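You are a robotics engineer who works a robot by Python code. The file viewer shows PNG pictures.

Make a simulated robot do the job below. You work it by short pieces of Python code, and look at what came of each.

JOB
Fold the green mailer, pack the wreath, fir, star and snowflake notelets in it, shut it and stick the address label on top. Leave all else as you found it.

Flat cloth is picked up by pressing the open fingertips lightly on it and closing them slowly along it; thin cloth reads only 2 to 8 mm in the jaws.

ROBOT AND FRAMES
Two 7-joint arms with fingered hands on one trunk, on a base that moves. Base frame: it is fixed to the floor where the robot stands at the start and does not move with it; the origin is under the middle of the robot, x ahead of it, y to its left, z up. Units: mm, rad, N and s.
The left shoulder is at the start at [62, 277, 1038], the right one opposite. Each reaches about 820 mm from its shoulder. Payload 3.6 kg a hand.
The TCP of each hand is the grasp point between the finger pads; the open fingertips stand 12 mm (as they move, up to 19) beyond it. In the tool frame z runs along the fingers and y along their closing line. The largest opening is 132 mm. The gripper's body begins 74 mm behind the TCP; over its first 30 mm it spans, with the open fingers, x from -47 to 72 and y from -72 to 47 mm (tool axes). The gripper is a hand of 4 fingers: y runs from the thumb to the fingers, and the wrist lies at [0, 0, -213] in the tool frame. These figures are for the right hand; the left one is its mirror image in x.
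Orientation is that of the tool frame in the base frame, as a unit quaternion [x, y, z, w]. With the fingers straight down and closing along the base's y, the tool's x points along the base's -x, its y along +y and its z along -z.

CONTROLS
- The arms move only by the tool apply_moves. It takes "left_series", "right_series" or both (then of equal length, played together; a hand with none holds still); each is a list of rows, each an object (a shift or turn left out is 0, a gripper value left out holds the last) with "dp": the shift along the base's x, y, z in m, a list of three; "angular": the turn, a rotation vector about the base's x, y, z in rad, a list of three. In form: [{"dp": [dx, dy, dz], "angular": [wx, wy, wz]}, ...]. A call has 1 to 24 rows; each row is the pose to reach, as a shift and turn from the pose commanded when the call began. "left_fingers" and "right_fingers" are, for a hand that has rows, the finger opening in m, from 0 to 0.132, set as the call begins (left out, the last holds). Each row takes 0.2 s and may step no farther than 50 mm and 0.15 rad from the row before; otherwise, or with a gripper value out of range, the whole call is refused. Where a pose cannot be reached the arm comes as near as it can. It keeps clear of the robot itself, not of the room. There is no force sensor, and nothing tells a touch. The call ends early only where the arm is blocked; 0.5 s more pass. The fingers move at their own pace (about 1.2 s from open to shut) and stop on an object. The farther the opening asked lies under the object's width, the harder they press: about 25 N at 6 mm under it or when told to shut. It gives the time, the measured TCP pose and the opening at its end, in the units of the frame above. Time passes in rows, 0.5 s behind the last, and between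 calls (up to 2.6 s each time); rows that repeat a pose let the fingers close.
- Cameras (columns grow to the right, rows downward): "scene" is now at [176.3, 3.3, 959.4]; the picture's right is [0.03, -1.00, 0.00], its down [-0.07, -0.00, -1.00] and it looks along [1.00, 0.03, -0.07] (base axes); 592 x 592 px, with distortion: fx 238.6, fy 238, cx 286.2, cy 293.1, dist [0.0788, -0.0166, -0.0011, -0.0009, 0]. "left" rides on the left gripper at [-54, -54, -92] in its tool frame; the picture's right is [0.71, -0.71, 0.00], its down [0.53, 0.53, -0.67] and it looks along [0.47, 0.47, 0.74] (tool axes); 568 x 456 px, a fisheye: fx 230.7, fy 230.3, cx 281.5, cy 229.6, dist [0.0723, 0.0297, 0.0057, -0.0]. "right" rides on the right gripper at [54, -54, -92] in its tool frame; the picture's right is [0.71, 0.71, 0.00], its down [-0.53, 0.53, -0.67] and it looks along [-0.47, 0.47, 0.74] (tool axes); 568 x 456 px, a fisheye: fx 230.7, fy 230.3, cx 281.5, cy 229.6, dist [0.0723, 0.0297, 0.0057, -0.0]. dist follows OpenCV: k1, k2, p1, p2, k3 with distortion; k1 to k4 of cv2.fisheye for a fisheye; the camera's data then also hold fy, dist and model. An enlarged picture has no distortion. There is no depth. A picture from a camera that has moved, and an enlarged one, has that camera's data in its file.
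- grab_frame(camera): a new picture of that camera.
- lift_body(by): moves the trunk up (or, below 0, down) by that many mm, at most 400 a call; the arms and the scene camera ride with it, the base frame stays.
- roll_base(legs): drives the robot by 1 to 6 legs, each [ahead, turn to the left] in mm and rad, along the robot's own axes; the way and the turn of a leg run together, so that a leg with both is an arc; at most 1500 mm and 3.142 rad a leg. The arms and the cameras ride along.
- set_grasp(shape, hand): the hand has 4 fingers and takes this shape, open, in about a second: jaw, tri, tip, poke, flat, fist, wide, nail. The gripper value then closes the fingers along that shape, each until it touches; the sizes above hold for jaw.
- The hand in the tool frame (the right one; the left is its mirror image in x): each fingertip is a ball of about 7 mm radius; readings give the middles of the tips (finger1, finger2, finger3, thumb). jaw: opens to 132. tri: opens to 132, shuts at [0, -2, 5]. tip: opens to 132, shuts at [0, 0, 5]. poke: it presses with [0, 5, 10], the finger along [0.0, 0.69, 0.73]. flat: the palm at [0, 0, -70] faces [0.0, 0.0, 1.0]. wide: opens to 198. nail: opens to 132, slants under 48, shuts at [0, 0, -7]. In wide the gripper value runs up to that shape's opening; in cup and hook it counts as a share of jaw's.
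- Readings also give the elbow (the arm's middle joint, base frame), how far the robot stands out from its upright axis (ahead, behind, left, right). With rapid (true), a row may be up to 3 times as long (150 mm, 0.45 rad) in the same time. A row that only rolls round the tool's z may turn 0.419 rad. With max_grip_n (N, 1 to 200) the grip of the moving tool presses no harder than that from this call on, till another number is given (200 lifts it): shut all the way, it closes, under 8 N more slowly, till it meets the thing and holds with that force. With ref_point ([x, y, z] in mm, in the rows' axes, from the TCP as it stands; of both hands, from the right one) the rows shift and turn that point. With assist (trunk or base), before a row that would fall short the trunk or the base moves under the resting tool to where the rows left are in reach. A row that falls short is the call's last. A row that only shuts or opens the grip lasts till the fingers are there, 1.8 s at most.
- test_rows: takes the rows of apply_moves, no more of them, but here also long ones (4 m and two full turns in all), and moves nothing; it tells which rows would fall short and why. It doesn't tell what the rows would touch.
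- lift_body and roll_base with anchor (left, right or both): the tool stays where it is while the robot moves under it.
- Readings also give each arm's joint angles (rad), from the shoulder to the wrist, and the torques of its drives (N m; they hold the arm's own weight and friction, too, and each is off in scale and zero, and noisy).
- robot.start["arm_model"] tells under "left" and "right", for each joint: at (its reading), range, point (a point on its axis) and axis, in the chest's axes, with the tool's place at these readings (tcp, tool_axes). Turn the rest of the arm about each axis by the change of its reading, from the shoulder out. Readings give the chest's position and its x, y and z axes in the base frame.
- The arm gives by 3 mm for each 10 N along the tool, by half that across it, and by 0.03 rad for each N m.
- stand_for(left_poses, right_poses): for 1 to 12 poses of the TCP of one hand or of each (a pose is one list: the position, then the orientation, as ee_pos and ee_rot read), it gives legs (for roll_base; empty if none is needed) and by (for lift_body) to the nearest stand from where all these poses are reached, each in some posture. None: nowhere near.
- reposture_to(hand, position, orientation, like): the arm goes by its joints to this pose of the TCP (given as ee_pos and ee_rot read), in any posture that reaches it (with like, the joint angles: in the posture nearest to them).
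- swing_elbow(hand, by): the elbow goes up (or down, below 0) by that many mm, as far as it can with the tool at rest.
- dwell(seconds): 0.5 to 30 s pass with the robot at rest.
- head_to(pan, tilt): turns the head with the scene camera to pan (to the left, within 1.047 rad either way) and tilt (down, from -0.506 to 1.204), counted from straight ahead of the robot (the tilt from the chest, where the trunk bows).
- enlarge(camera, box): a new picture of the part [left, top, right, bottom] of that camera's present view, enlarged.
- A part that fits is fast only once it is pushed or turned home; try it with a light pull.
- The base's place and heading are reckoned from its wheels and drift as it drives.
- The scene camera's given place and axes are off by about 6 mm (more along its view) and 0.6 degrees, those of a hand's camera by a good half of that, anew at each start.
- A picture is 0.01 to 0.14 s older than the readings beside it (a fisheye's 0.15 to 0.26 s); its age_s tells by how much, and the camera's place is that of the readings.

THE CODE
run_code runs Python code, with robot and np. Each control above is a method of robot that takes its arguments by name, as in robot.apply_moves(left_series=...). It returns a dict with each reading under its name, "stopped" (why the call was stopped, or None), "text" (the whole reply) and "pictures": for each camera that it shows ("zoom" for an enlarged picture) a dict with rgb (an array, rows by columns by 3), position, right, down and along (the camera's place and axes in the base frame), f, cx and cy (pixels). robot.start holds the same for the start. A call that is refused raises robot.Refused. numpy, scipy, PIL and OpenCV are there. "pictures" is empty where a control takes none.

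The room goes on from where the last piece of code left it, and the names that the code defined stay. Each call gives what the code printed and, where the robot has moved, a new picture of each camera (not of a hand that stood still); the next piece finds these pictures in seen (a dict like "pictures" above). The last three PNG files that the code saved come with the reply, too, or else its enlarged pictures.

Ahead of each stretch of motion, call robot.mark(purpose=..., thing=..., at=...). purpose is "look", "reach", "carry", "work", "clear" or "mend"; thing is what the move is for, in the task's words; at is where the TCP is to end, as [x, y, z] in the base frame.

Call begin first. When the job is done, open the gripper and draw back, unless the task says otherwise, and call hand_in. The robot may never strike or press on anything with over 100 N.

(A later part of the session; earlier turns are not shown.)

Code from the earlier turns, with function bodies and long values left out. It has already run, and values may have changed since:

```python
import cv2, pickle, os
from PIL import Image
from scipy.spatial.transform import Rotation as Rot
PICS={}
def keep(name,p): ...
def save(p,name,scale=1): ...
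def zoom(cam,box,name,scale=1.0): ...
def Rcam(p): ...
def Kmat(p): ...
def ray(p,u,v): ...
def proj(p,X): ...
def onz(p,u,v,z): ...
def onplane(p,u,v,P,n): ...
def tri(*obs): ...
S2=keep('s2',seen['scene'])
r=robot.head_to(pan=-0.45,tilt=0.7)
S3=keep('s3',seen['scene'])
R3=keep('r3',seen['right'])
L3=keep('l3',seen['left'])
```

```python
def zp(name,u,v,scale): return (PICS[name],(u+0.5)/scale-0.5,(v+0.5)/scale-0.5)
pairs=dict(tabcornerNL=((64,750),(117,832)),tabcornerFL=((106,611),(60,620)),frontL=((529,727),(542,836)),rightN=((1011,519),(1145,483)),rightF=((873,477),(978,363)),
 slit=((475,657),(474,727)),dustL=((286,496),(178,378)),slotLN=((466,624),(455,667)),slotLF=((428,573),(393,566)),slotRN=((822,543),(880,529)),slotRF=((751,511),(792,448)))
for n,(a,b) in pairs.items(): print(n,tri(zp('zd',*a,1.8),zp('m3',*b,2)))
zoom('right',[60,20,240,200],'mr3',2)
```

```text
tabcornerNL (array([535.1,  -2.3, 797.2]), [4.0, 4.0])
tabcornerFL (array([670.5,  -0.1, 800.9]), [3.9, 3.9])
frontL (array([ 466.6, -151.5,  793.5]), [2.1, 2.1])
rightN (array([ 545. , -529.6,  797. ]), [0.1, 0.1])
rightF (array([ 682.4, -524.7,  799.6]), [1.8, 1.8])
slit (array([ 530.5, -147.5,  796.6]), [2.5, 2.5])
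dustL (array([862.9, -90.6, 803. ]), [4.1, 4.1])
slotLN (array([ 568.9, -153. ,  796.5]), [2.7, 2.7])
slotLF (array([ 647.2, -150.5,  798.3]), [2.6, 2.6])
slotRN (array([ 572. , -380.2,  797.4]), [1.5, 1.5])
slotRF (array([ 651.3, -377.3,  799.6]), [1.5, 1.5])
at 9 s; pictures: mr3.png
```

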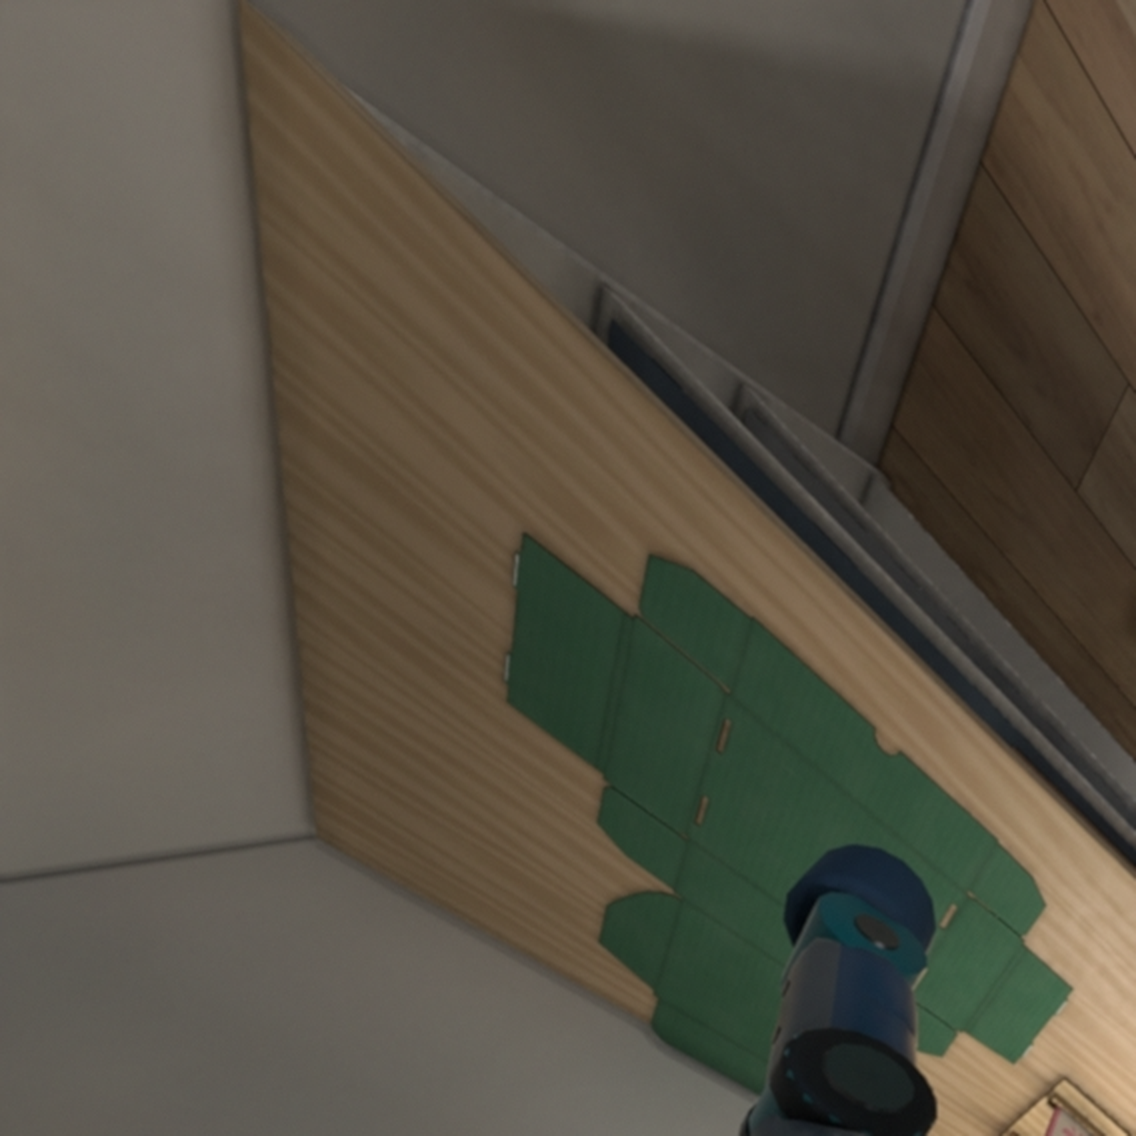

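```python
from scipy.optimize import least_squares
CAL={'scene':np.zeros(6),'right':np.zeros(6),'left':np.zeros(6)}
def cal(p,cam,c=None):
    c=CAL[cam] if c is None else c
    R=Rcam(p); q=dict(p); q['position']=np.array(p['position'])+R@c[:3]; R2=R@Rot.from_rotvec(c[3:]).as_matrix()
    q['right'],q['down'],q['along']=R2[:,0],R2[:,1],R2[:,2]; return q
CAM={'zd':'scene','m3':'scene','mr3':'right','start_scene':'scene','start_right':'right','start_left':'left','s1':'scene','s2':'scene','s3':'scene','r3':'right','l3':'left','rack3':'scene','lab3':'left','z_instr':'scene','z_instr_l':'left'}
SC={'zd':1.8,'m3':2,'mr3':2,'start_scene':2,'start_right':2,'rack3':1.6,'lab3':1.6,'z_instr':1.5,'z_instr_l':1.5}
OBS={ # name: (plane offset or None, [(pic,u,v)])
'NL':(0,[('zd',64,750),('m3',117,832),('mr3',1072,989),('start_scene',608,768),('start_right',405,389)]),
'FL':(0,[('zd',106,611),('m3',60,620),('mr3',1016,1062),('start_scene',601,705)]),
'frontL':(0,[('zd',529,727),('m3',542,836),('mr3',998,843),('start_scene',876,835)]),
'frontR':(0,[('zd',953,597),('m3',1022,652),('mr3',753,617)]),
'rN':(0,[('zd',1011,519),('m3',1145,483),('mr3',525,533)]),
'rF':(0,[('zd',873,477),('m3',978,363),('mr3',508,698)]),
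'slitL':(0,[('zd',475,657),('m3',474,727),('mr3',969,893)]),
'slitR':(0,[('zd',871,559),('m3',933,568),('mr3',730,692)]),
'slotLN':(0,[('zd',466,624),('m3',455,667),('mr3',949,916),('start_scene',798,755)]),
'slotLF':(0,[('zd',428,573),('m3',393,566),('start_scene',759,718)]),
'slotRN':(0,[('zd',822,543),('m3',880,529),('mr3',724,735),('start_scene',1111,764),('start_right',97,204)]),
'slotRF':(0,[('zd',751,511),('m3',792,448),('mr3',702,810),('start_scene',1012,723),('start_right',85,267)]),
'earFL':(0,[('zd',315,764),('m3',351,869),('mr3',1046,905),('start_right',371,308)]),
'earFR':(0,[('zd',1008,561),('m3',1112,584),('mr3',650,554)]),
'dustL':(0,[('zd',286,496),('m3',178,378),('start_scene',661,661)]),
'dustR':(0,[('m3',680,263),('mr3',599,940)]),
'wreathTL':(None,[('rack3',17,494),('lab3',716,175),('start_scene',351,592)]),
'rackFL':(None,[('rack3',143,789),('lab3',831,359),('start_scene',321,702)]),
'stand1':(0,[('lab3',784,628),('z_instr',845,721),('start_scene',108,723),('start_right',621,590)]),
'stand2':(None,[('lab3',638,699),('z_instr',812,55)]),
'disp':(None,[('lab3',352,631),('z_instr',781,501),('start_scene',100,607)]),
}
def bundle(OBS,extra=None,verbose=True):
    names=list(OBS); X0=[]
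    def uv(o): s=SC.get(o[0],1); return (o[1]+.5)/s-.5,(o[2]+.5)/s-.5
    for n in names: X0.append(tri(*[(PICS[o[0]],*uv(o)) for o in OBS[n][1]])[0])
    def unpack(x): return {'scene':x[0:6],'right':x[6:12],'left':x[12:18]},x[18],x[19:].reshape(-1,3)
    def res(x):
        C,z,X=unpack(x); r=[]; cp={}
        for n,Xi in zip(names,X):
            for o in OBS[n][1]:
                if o[0] not in cp: cp[o[0]]=cal(PICS[o[0]],CAM[o[0]],C[CAM[o[0]]])
                p=cp[o[0]]; e=proj(p,Xi)[0]-uv(o); sig=np.hypot(0.8,p['f']*0.0015); r+=list(e/sig)
            if OBS[n][0] is not None: r.append((Xi[2]-z-OBS[n][0])/0.7)
        r+=list(C['scene']/[4,4,6,.008,.008,.008])+list(C['right']/[2.5,2.5,3.5,.005,.005,.005])+list(C['left']/[2.5,2.5,3.5,.005,.005,.005])
        if extra: r+=extra(C,z)
        return np.array(r)
    s=least_squares(res,np.r_[np.zeros(18),800,np.ravel(X0)],x_scale=np.r_[[1,1,1,.002,.002,.002]*3,1,np.ones(3*len(names))],loss='soft_l1')
    C,z,X=unpack(s.x); cov=np.linalg.inv(s.jac.T@s.jac)
    if verbose:
        print('cost',s.cost,'z',z,'+-',cov[18,18]**.5)
        for c in C: print(c,C[c][:3],np.degrees(C[c][3:]).round(2).tolist())
        for n,Xi in zip(names,X): print(n,Xi,[np.round(np.linalg.norm(proj(cal(PICS[o[0]],CAM[o[0]],C[CAM[o[0]]]),Xi)[0]-uv(o)),1).item() for o in OBS[n][1]])
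    return C,z,dict(zip(names,X))
C,z,X=bundle(OBS)
```

```text
cost 16.0633664545889 z 802.093364695241 +- 1.060143507948433
scene [ 3.9  4.4 17.7] [-0.38, 0.08, -0.4]
right [ 0.9  1.  -1.4] [0.11, 0.08, 0.08]
left [-0.6  2.  -1. ] [-0.05, -0.11, -0.13]
NL [518.4 -15.8 801.8] [0.3, 0.7, 0.8, 0.6, 0.3]
FL [648.2 -13.5 802.3] [0.3, 0.4, 1.0, 0.2]
frontL [ 451.7 -154.1  801.9] [0.1, 0.6, 1.2, 0.1]
frontR [ 456.6 -375.1  802.1] [0.4, 0.6, 0.1]
rN [ 530.1 -510.7  802. ] [0.1, 0.4, 0.3]
rF [ 660.  -508.3  802.1] [1.4, 0.2, 0.9]
slitL [ 513.6 -151.3  802.1] [0.4, 0.6, 0.2]
slitR [ 518.6 -374.9  802.2] [0.7, 0.1, 0.6]
slotLN [ 548.9 -156.2  802.1] [0.1, 0.5, 0.4, 0.1]
slotLF [ 624.  -154.4  802.1] [0.1, 0.3, 0.2]
slotRN [ 554.1 -369.1  802.2] [0.4, 1.1, 0.3, 0.5, 1.2]
slotRF [ 630.1 -367.7  802.3] [0.5, 0.3, 0.1, 0.7, 0.7]
earFL [466.2 -87.5 802. ] [0.7, 0.4, 0.6, 0.9]
earFR [ 476.1 -441.6  802.1] [0.6, 0.9, 0.2]
dustL [832.5 -98.7 802.2] [0.3, 0.3, 0.5]
dustR [ 841.9 -414.1  802.1] [0.2, 0.1]
wreathTL [659.9 233.  909.6] [1.0, 0.4, 0.4]
rackFL [632.1 248.6 810. ] [1.0, 0.6, 0.9]
stand1 [599.9 407.4 801.9] [0.1, 0.6, 0.6, 1.5]
stand2 [ 559.3  407.4 1064.2] [0.3, 0.6]
disp [812.3 622.1 872.9] [0.1, 0.5, 0.5]
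at 9 s; pictures: none, as the robot has not moved
```

```python
CAL.update(C)
from PIL import ImageDraw
def rectify(pcs,z,xr,yr,res=2.0,name='top',grid=20,gain=1.6):
    xs=np.arange(xr[1],xr[0],-1/res); ys=np.arange(yr[1],yr[0],-1/res)
    XX,YY=np.meshgrid(xs,ys,indexing='ij'); P=np.c_[XX.ravel(),YY.ravel(),np.full(XX.size,z)]
    out=np.zeros(XX.shape+(3,)); best=np.zeros(XX.shape)
    for p in pcs:
        uv=proj(p,P).reshape(XX.shape+(2,)).astype(np.float32); h,w=p['rgb'].shape[:2]
        ok=(uv[...,0]>1)&(uv[...,0]<w-2)&(uv[...,1]>1)&(uv[...,1]<h-2)&(((P-p['position'])@p['along']).reshape(XX.shape)>0)
        im=cv2.remap(p['rgb'].astype(np.float32),uv[...,0],uv[...,1],cv2.INTER_CUBIC)
        m=ok&(p['f']>best); out[m]=im[m]; best[m]=p['f']
    im=Image.fromarray(np.clip(out*gain,0,255).astype(np.uint8)); d=ImageDraw.Draw(im)
    if grid:
        for x in range(int(np.ceil(xr[0]/grid))*grid,int(xr[1]),grid):
            v=(xr[1]-x)*res; d.line([0,v,10,v],fill=(255,255,0)); d.text((12,v-5),str(x),fill=(255,255,255))
            for y in range(int(np.ceil(yr[0]/grid))*grid,int(yr[1]),grid):
                u=(yr[1]-y)*res; d.point([u,v],fill=(255,255,0))
        for y in range(int(np.ceil(yr[0]/grid))*grid,int(yr[1]),grid):
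            u=(yr[1]-y)*res; d.line([u,0,u,10],fill=(255,255,0)); d.text((u-10,12),str(y),fill=(255,255,255))
    im.save(name+'.png'); return im
Z=[]
for b in ([175,270,275,370],[230,250,330,350],[290,230,390,330],[195,205,295,305],[250,200,350,300]):
    Z.append(cal(robot.enlarge(camera='scene',box=b)['pictures']['zoom'],'scene'))
rectify([cal(PICS['m3'],'scene')]+Z,802.1,(380,960),(-560,20),2.2,gain=2.0)
```

```text
at 9 s; pictures: top.png
```

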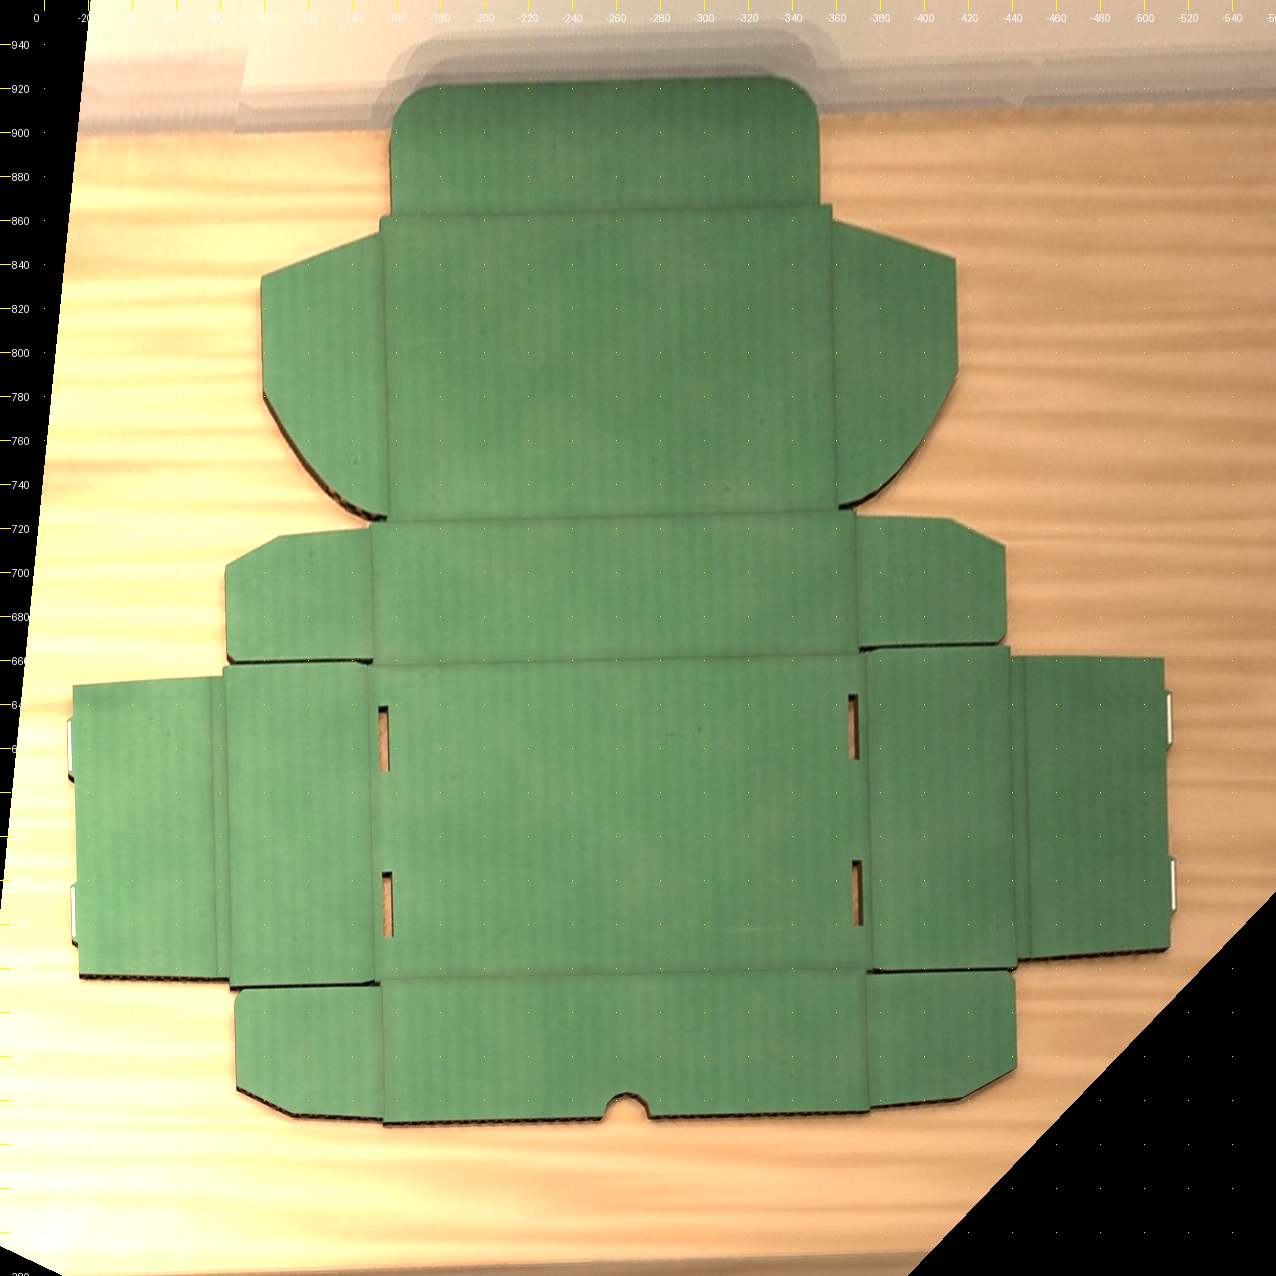

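```python
S3c=cal(S3,'scene');R3c=cal(R3,'right');L3c=cal(L3,'left')
print('corner back',onz(S3c,336,211,800),'corner front',onz(S3c,465,286,800), 'front',onz(S3c,100,448,800))
print('floor wall',onz(S3c,381,420,0),onz(S3c,520,590,0))
print('base', onz(S3c,322,518,60),onz(S3c,290,543,250),onz(R3c,261,36,60),onz(L3c,306,72,60), tri((S3c,322,518),(R3c,261,36)), tri((R3c,318,93),(L3c,306,72)))
t=robot.test_rows(right_series=[{"dp":[0.2,-0.3,-0.4],"angular":[0,0,0]}]); print(t)
zoom('left',[110,90,210,190],'f1',1.5)
zoom('left',[180,245,260,325],'f2',1.5)
```

```text
corner back [ 924.2 -632.5  800. ] corner front [ 395.7 -638.3  800. ] front [376.3 117.9 800. ]
floor wall [ 404.4 -652.8    0. ] [-127.4 -687.3    0. ]
base [ 244.1 -225.8   60. ] [227.6 -95.6 250. ] [ 242.2 -216.7   60. ] [253.1 200.5  60. ] (array([ 240. , -210.5,  142.8]), [2.7, 2.7]) (array([245.6, 206.5,  88.6]), [12.2, 12.2])
{'stopped': None, 'text': 'every row is in reach\nright fingertips at the last pose, as now bent (base frame): [[416.0, -323.0, 963.0], [488.0, -251.0, 963.0], [560.0, -323.0, 963.0], [488.0, -396.0, 963.0]]', 'every row is in reach': '', 'right fingertips at the last pose, as now bent (base frame)': [[416.0, -323.0, 963.0], [488.0, -251.0, 963.0], [560.0, -323.0, 963.0], [488.0, -396.0, 963.0]], 'pictures': {}}
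at 9 s; pictures: scene, f1.png, f2.png
```

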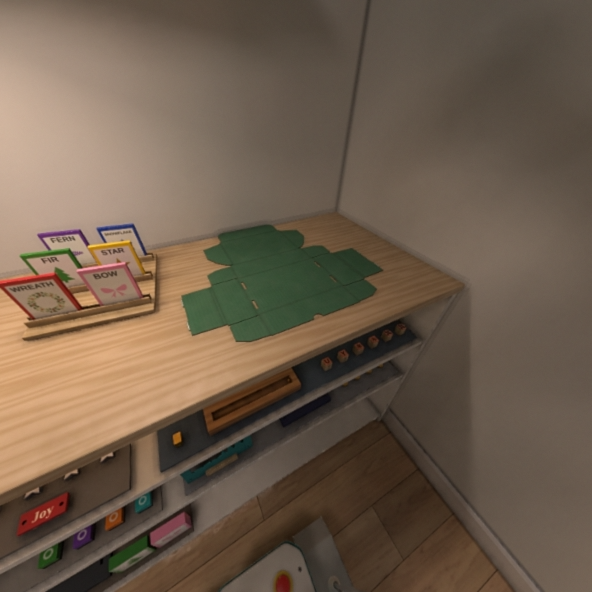

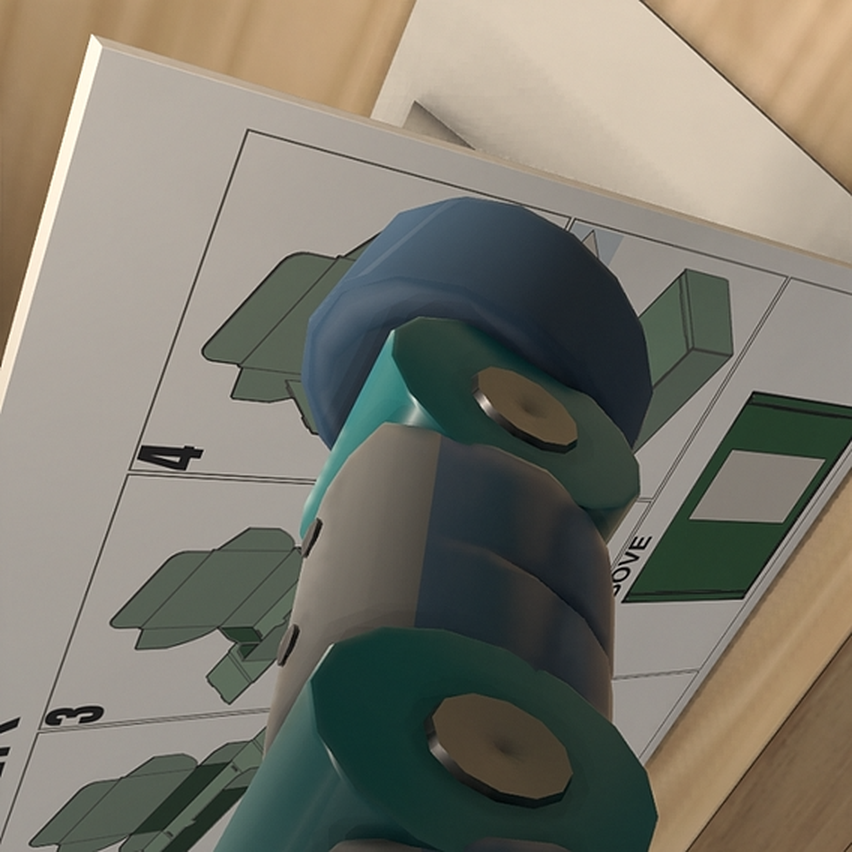

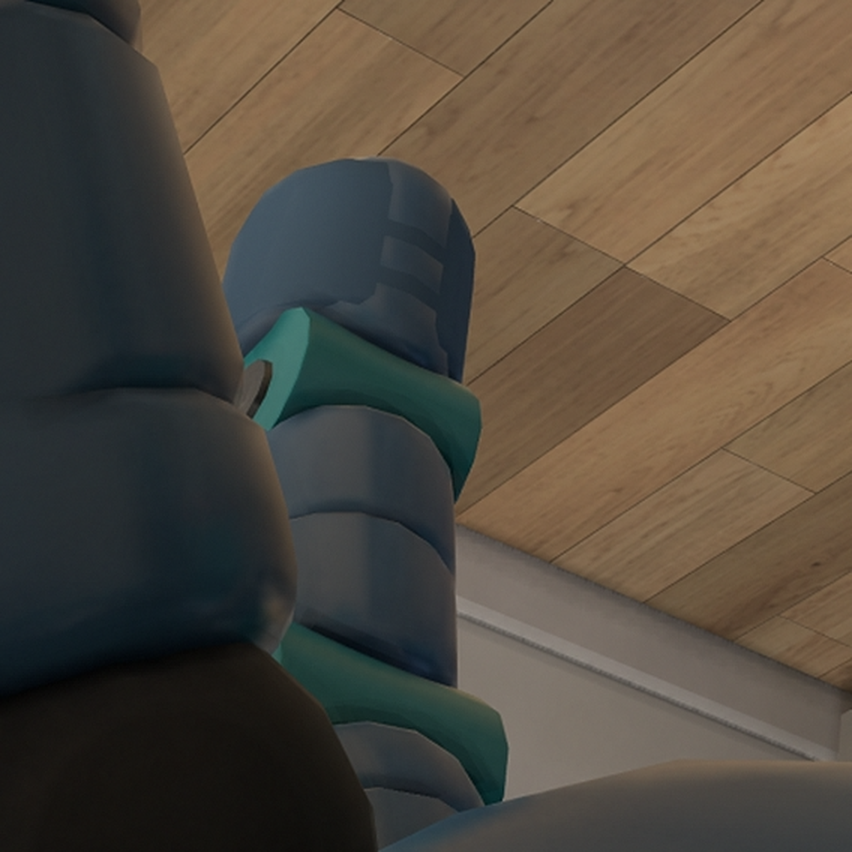

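```python
AM=robot.start['arm_model']
def fk(h,q,chest=None):
    m=AM[h]; R=np.eye(3); t=np.zeros(3); pts=[]; axs=[]
    for i in range(7):
        a=np.array(m['axis'][i]); a=a/np.linalg.norm(a); p=np.array(m['point'][i])
        pts.append(R@p+t); axs.append(R@a)
        Ri=Rot.from_rotvec(a*(q[i]-m['at'][i])).as_matrix()
        t=R@(p-Ri@p)+t; R=R@Ri
    P=R@np.array(m['tcp'])+t; Rt=R@np.array(m['tool_axes']).T
    pts=np.array(pts); axs=np.array(axs)
    if chest is not None:
        cp,cR=chest; P=cR@P+cp; Rt=cR@Rt; pts=pts@cR.T+cp; axs=axs@cR.T
    return P,Rt,pts,axs
def chest_of(r): return np.array(r['chest position']),np.array(r['chest axes']).T
LAST=robot.dwell.__self__ if False else r
def ik(h,P,R,chest,q0,it=200,null=0.0):
    q=np.array(q0,float); lo,hi=np.array(AM[h]['range']).T
    for k in range(it):
        p,Rt,pts,axs=fk(h,q,chest)
        e=np.r_[(P-p)/300,Rot.from_matrix(R@Rt.T).as_rotvec()]
        if np.linalg.norm(e)<5e-4: break
        J=np.r_[np.cross(axs,p-pts).T/300,axs.T]
        w=np.ones(7)
        for _ in range(3):
            Jw=J*w; dq=w*(Jw.T@np.linalg.solve(Jw@Jw.T+1e-3*np.eye(6),e))
            bad=((q>=hi-1e-3)&(dq>0))|((q<=lo+1e-3)&(dq<0))
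            if not bad.any(): break
            w[bad]=0
        n=np.abs(dq).max(); 
        if n>0.15: dq*=0.15/n
        q=np.clip(q+dq,lo,hi)
    return q,np.linalg.norm(P-p),np.linalg.norm(e[3:]),pts
for h in ('left','right'):
    p,Rt,pts,axs=fk(h,r[h+'_joint angles'],chest_of(r)) if h+'_joint angles' in r else fk(h,robot.start[h+'_joint angles'],chest_of(robot.start))
    print(p,pts[3],np.linalg.norm(pts[3]-pts[1]),np.linalg.norm(pts[5]-pts[3]),np.linalg.norm(p-pts[5]))
def Pz(name,u,v):
    s=SC.get(name,1); return (cal(PICS[name],CAM[name]),(u+.5)/s-.5,(v+.5)/s-.5)
for n,(u,v) in dict(FL=(143,789),FR=(821,643),BR=(832,326)).items(): print('rack',n,onz(*Pz('rack3',u,v),810))
for n,(a,b) in dict(wreath=((17,494),(308,446)),bow=((416,423),(668,384)),fir=((133,347),(380,311)),star=((473,295),(694,263)),fern=((221,235),(435,206)),snow=((519,192),(712,167))).items():
    print(n,onz(*Pz('rack3',*a),909.6),onz(*Pz('rack3',*b),909.6))
print('tuck',tri(Pz('zd',565,440),Pz('m3',520,234)),tri(Pz('zd',385,460),Pz('m3',280,285)), tri(Pz('zd',364,480),Pz('m3',263,337)))
```

```text
[ 356.3  274.4 1306.5] [ 245.5  506.3 1386.3] 313.32520986580175 289.49883875133366 212.8903368936246
[ 289.6  -23.2 1367.7] [ 331.2 -276.  1446.5] 313.41064936616465 289.47609803537364 212.89033680877915
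rack FL [632.1 249.1 810. ]
rack FR [610.7  40.9 810. ]
rack BR [850.8  21.8 810. ]
wreath [660.7 233.1 909.6] [653.  158.3 909.6]
bow [653.3 129.1 909.6] [644.1  55.5 909.6]
fir [748.9 224.7 909.6] [741.4 150.8 909.6]
star [740.5 121.6 909.6] [732.9  47.6 909.6]
fern [836.5 216.6 909.6] [830.3 143.6 909.6]
snow [830.6 113.7 909.6] [823.3  40.6 909.6]
tuck (array([ 922.2, -340.5,  802.8]), [2.8, 2.8]) (array([ 917.9, -177.8,  802.4]), [0.6, 0.6]) (array([ 861.6, -153.4,  800.3]), [0.8, 0.8])
at 9 s; pictures: none, as the robot has not moved
```

```python
ST={}
def upd(r,sync=False):
    ST['r']=r
    for h in ('left','right'):
        if sync or ('cmd_'+h) not in ST:
            ST['cmd_'+h]=(np.array(r[h+'_ee_pos'],float),Rot.from_quat(r[h+'_ee_rot']).as_matrix())
    return r
robot.mark(purpose="reach",thing="green mailer",at=[394,-23,1246])
r=robot.roll_base(legs=[[105,0]]); print(r['stopped'],r['robot x, y, heading'])
r=upd(robot.lift_body(by=-120),True)
r=upd(robot.head_to(pan=-0.5,tilt=0.7),True)
print(r['text'])
```

```text
None [107.2, -1.0, 0.006]
time: 13.8
left_ee_pos: [460.2, 275.4, 1184.8]
left_ee_rot: [0.0, 1.0, 0.0, -0.001]
left_width: 132.2
left_shape: jaw
left_fingertips: [[-73.2, 0.2, 5.2], [-0.4, 72.3, 5.1], [73.1, 0.5, 4.7], [-0.2, -73.4, 4.8]]
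left_joint angles: [1.445, 1.234, -0.689, 2.021, -1.138, 2.011, -0.332]
left_joint torques: [11.39, 3.21, 2.68, -2.07, -0.07, -0.14, 0.01]
left_elbow: [348.5, 508.9, 1265.2]
right_ee_pos: [395.8, -22.3, 1246.8]
right_ee_rot: [-0.002, 1.0, 0.0, -0.002]
right_width: 131.9
right_shape: jaw
right_fingertips: [[72.7, 0.6, 4.6], [0.1, 72.3, 4.7], [-71.6, 0.1, 5.1], [0.0, -72.8, 5.9]]
right_joint angles: [1.89, 0.485, -0.773, 1.738, 2.039, -2.009, 0.279]
right_joint torques: [13.93, 5.05, 6.19, -2.57, 0.04, 0.08, -0.06]
right_elbow: [436.7, -276.0, 1327.4]
trunk travel left (down, up): [-460.0, 216.0]
robot x, y, heading: [106.9, -1.0, 0.006]
stands out: [437.0, 259.0, 579.0, 352.0]
chest position: [109.3, 1.1, 1183.9]
chest axes: [[0.9998, 0.0021, -0.019], [-0.0021, 1.0, 0.0], [0.019, 0.0001, 0.9998]]
head pan, tilt: [-0.499, 0.7]
at 14 s; pictures: scene, right, left
```

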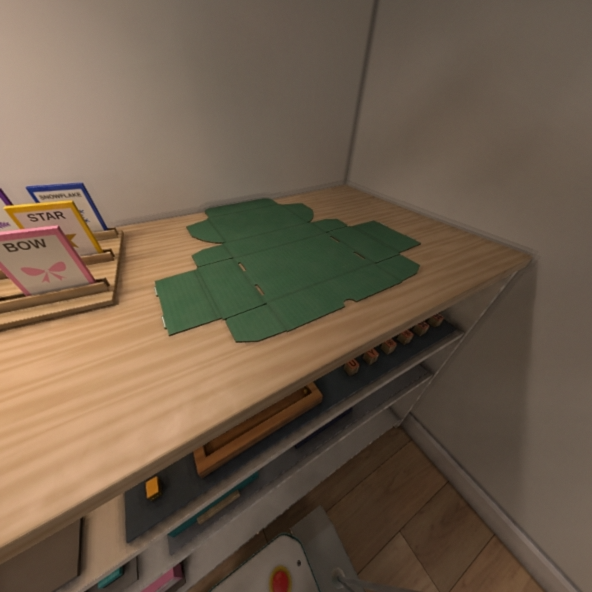

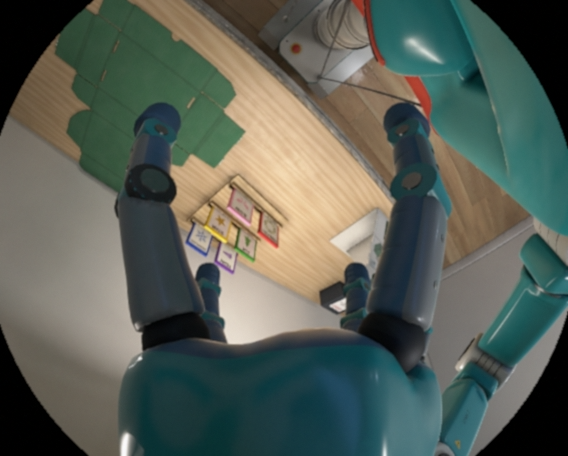

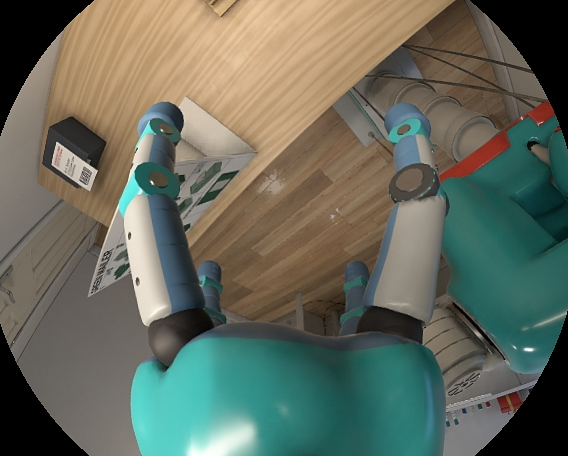

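```python
S4=keep('s4',seen['scene']);R4=keep('r4',seen['right']);L4=keep('l4',seen['left'])
def zoomc(cam,box,name=None,scale=1.0):
    p=robot.enlarge(camera=cam,box=[int(round(b)) for b in box])['pictures']['zoom']
    if name: keep(name,p); CAM[name]=cam; SC[name]=scale
    return cal(p,cam)
def pix2box(u,v):
    x=960-v/2.2-588.4; y=20-u/2.2+262.2; c,s=np.cos(.0235),np.sin(.0235); return np.array([c*x+s*y,-s*x+c*y])
for n,(u,v) in dict(bFL=(375,982),bBL=(369,665),bFR=(873,970),bBR=(866,653),fwL=(384,1122),fwR=(869,1110),earhinge=(381,984),e1=(235,996),e2=(237,1087),e3=(295,1113),e4=(383,1117),
  o1=(231,985),o2=(223,666),sp1=(217,976),sp2=(211,677),in1=(79,973),in2=(73,686),t1=(73,940),t2=(72,886),t3=(69,775),t4=(67,720),bw=(371,522),be1=(226,566),be2=(279,536),be3=(227,654),lidh=(388,520),lid1=(380,216),d1=(261,277),d2=(263,390),d0=(380,233),d3=(330,497),tk=(391,215),tk2=(440,85),tk3=(390,140),s1=(383,872),s2=(393,937),s3=(379,706),s4=(389,771)).items(): print(n,pix2box(u,v),end='; ')
zoomc('left',[30,105,120,195],'lab4',1.6); save(PICS['lab4'],'lab4',1.6)
zoomc('right',[310,270,370,330],'labr4',1.6); save(PICS['labr4'],'labr4',1.6)
```

```text
bFL [-72.1 113.5]; bBL [ 72.  112.8]; bFR [ -72. -113.]; bBR [  72.1 -113.2]; fwL [-135.8  110.9]; fwR [-135.6 -109.6]; earhinge [-73.1 110.8]; e1 [-77.  177.2]; e2 [-118.4  177.3]; e3 [-130.8  151.2]; e4 [-133.5  111.3]; o1 [-71.9 178.9]; o2 [ 73.1 179.2]; sp1 [-67.7 185.2]; sp2 [ 68.2 184.7]; in1 [-64.9 247.9]; in2 [ 65.6 247.5]; t1 [-49.8 250.3]; t2 [-25.3 250.1]; t3 [ 25.2 250.3]; t4 [ 50.2 250.6]; bw [137.  110.4]; be1 [118.5 176.7]; be2 [131.6 152.3]; be3 [ 78.5 177.2]; lidh [137.7 102.6]; lid1 [275.9 103. ]; d1 [249.5 157.7]; d2 [198.1 158. ]; d0 [268.2 103.2]; d3 [148.8 128.7]; tk [276.3  98. ]; tk2 [334.8  74.4]; tk3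 [310.3  97.7]; s1 [-22.2 108.7]; s2 [-51.9 104.8]; s3 [ 53.3 108.7]; s4 [ 23.6 104.9];
at 14 s; pictures: lab4.png, labr4.png
```

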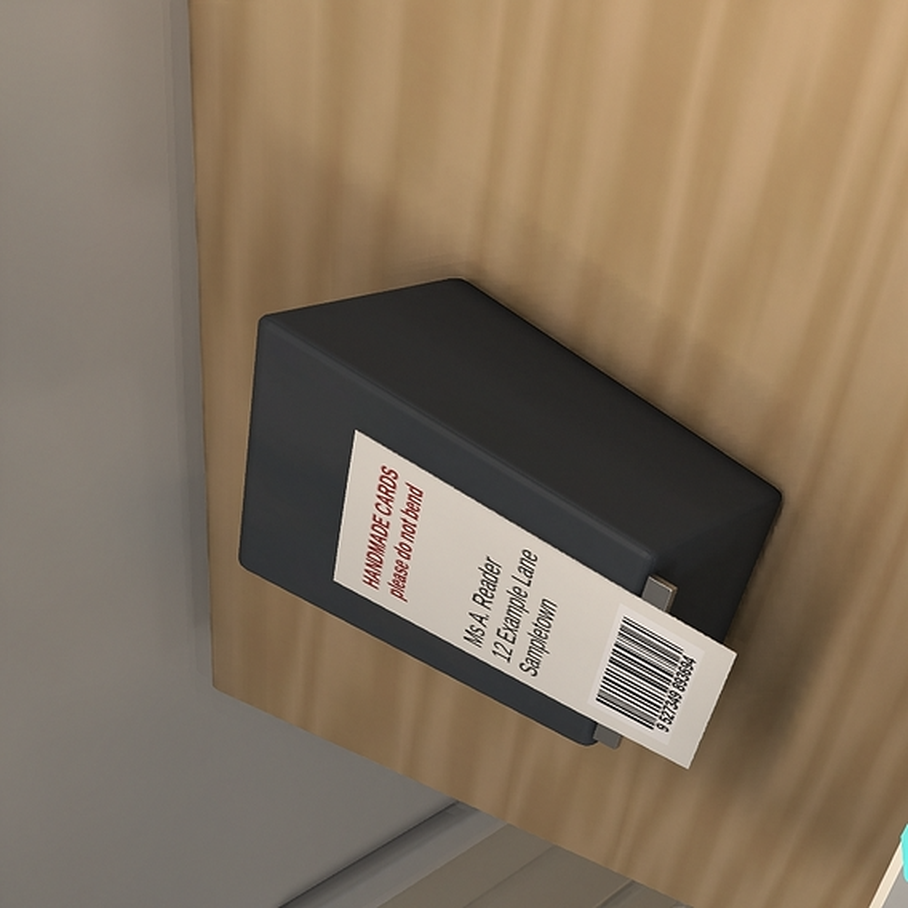

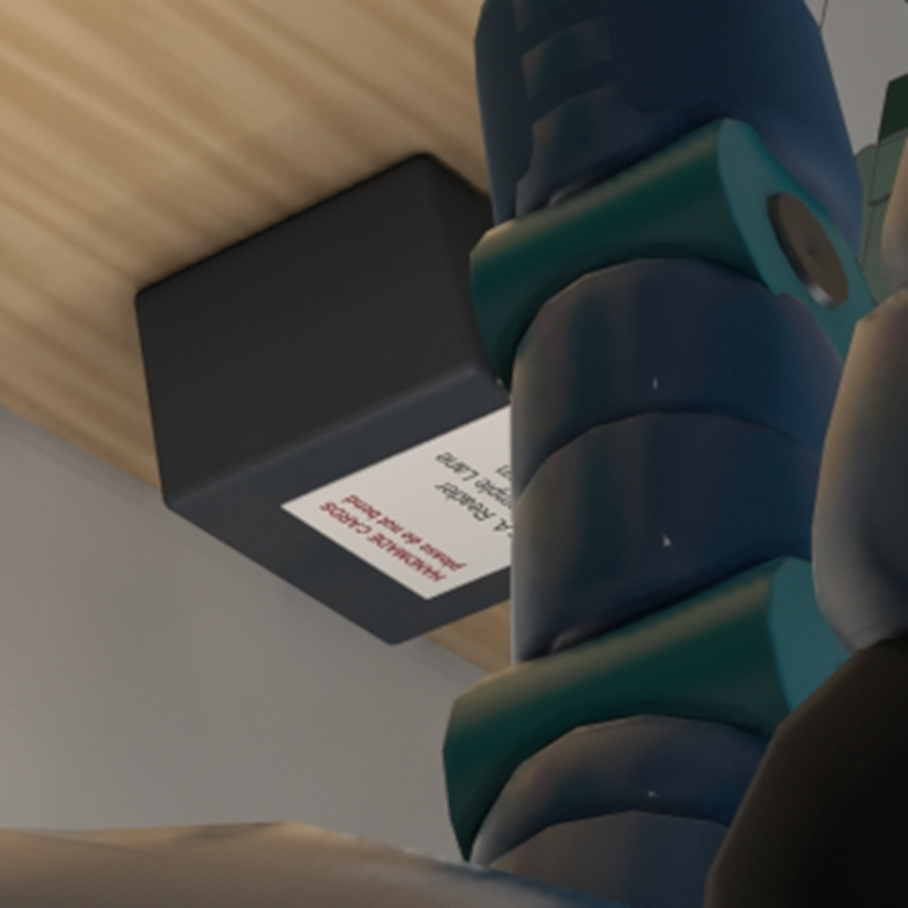

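```python
def Rz(a): return Rot.from_rotvec([0,0,a]).as_matrix()
def Rax(ax,a): ax=np.array(ax,float); return Rot.from_rotvec(ax/np.linalg.norm(ax)*a).as_matrix()
D=np.radians
PAN={'base':(None,None,None,[(-72,113),(72,113),(72,-113),(-72,-113)]),
 'front':('base',(-72,0),(0,1,0),[(-72,110.5),(-135.7,110.5),(-135.7,11),(-125,0),(-135.7,-11),(-135.7,-110.5),(-72,-110.5)]),
 'back':('base',(72,0),(0,-1,0),[(72,110.5),(137.4,110.5),(137.4,-110.5),(72,-110.5)]),
 'lid':('back',(137.4,0),(0,-1,0),[(137.4,102.8),(276,102.8),(276,-102.8),(137.4,-102.8)]),
 'tuck':('lid',(276,0),(0,-1,0),[(276,98),(310,98),(328,91),(335,74),(335,-74),(328,-91),(310,-98),(276,-98)])}
for s,n in ((1,'L'),(-1,'R')):
    m=lambda l:[(x,s*y) for x,y in l]
    PAN['ef'+n]=('front',(0,s*110.5),(s,0,0),m([(-74,110.5),(-74,173),(-78,177),(-118.4,177),(-131,151.5),(-133.5,110.5)]))
    PAN['eb'+n]=('back',(0,s*110.5),(s,0,0),m([(74,110.5),(74,173),(78,177),(118.4,177),(131.5,152),(134.5,110.5)]))
    PAN['out'+n]=('base',(0,s*113),(s,0,0),m([(-72,113),(-72,179),(72.5,179),(72.5,113)]))
    PAN['sp'+n]=('out'+n,(0,s*179),(s,0,0),m([(-68,179),(-68,185),(68,185),(68,179)]))
    PAN['in'+n]=('sp'+n,(0,s*185),(s,0,0),m([(-68,185),(-65,247.7),(-51,247.7),(-50,250.3),(-25,250.3),(-24,247.7),(24,247.7),(25,250.3),(50,250.3),(51,247.7),(65,247.7),(68,185)]))
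    PAN['d'+n]=('lid',(0,s*102.8),(s,0,0),m([(138.5,102.8),(141,116),(149,128.7),(171,144),(198,158),(249.5,158),(268,102.8)]))
BOX=dict(x=588.4,y=-262.2,z=801.0,yaw=0.0235); ANG={k:0.0 for k in PAN}
def bT(B=None):
    B=B or BOX; return Rz(B['yaw']),np.array([B['x'],B['y'],B['z']])
def W(p,B=None): R,t=bT(B); return np.array(p,float)@R.T+t
def Wi(p,B=None): R,t=bT(B); return (np.array(p,float)-t)@R
def panT(n,A=None):
    A=A or ANG; par,pt,ax,_=PAN[n]
    if par is None: return np.eye(3),np.zeros(3)
    R,t=panT(par,A); Ri=Rax(ax,D(A[n])); p=np.array([*pt,0.]); return R@Ri,R@(p-Ri@p)+t
def panP(n,pts,A=None,dz=0):
    R,t=panT(n,A); pts=np.atleast_2d(np.array(pts,float))
    if pts.shape[1]==2: pts=np.c_[pts,np.full(len(pts),dz)]
    return pts@R.T+t
def overlay(p,name,scale=2,A=None,B=None,gain=1.5,dz=1.2,extra=None,only=None):
    im=Image.fromarray(np.clip(p['rgb']*gain,0,255).astype(np.uint8)); im=im.resize((int(im.width*scale),int(im.height*scale)),Image.LANCZOS); d=ImageDraw.Draw(im)
    for n in (PAN if only is None else only):
        P=W(panP(n,PAN[n][3],A,dz),B); P=np.r_[P,P[:1]]
        for a,b in zip(P[:-1],P[1:]):
            L=a+np.linspace(0,1,8)[:,None]*(b-a)
            if ((L-p['position'])@p['along']).min()<=5: continue
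            uv=(proj(p,L)+.5)*scale-.5; d.line([tuple(x) for x in uv],fill=(255,255,0),width=1)
    if extra is not None:
        for x in (proj(p,extra)+.5)*scale-.5: d.ellipse([x[0]-3,x[1]-3,x[0]+3,x[1]+3],outline=(255,0,0))
    im.save(name+'.png'); return im
def look(X,size,cam='scene',name=None,scale=1.6,gain=1.5,base=None):
    # enlarge round a world point; size in px of the camera's picture
    p0=cal(base or robot.grab_frame(camera=cam)['pictures'][cam],cam); u,v=proj(p0,X)[0]; h,w=p0['rgb'].shape[:2]
    u=np.clip(u,size/2,w-size/2); v=np.clip(v,size/2,h-size/2)
    p=zoomc(cam,[u-size/2,v-size/2,u+size/2,v+size/2],name,scale)
    if name:
        im=Image.fromarray(np.clip(p['rgb']*gain,0,255).astype(np.uint8)); im.resize((int(im.width*scale),int(im.height*scale)),Image.LANCZOS).save(name+'.png')
    return p
p=look(W([30,0,0]),290); overlay(p,'ov',2)
p=zoomc('right',[40,0,260,200]); overlay(p,'ov2',2)
```

```text
at 14 s; pictures: ov.png, ov2.png
```

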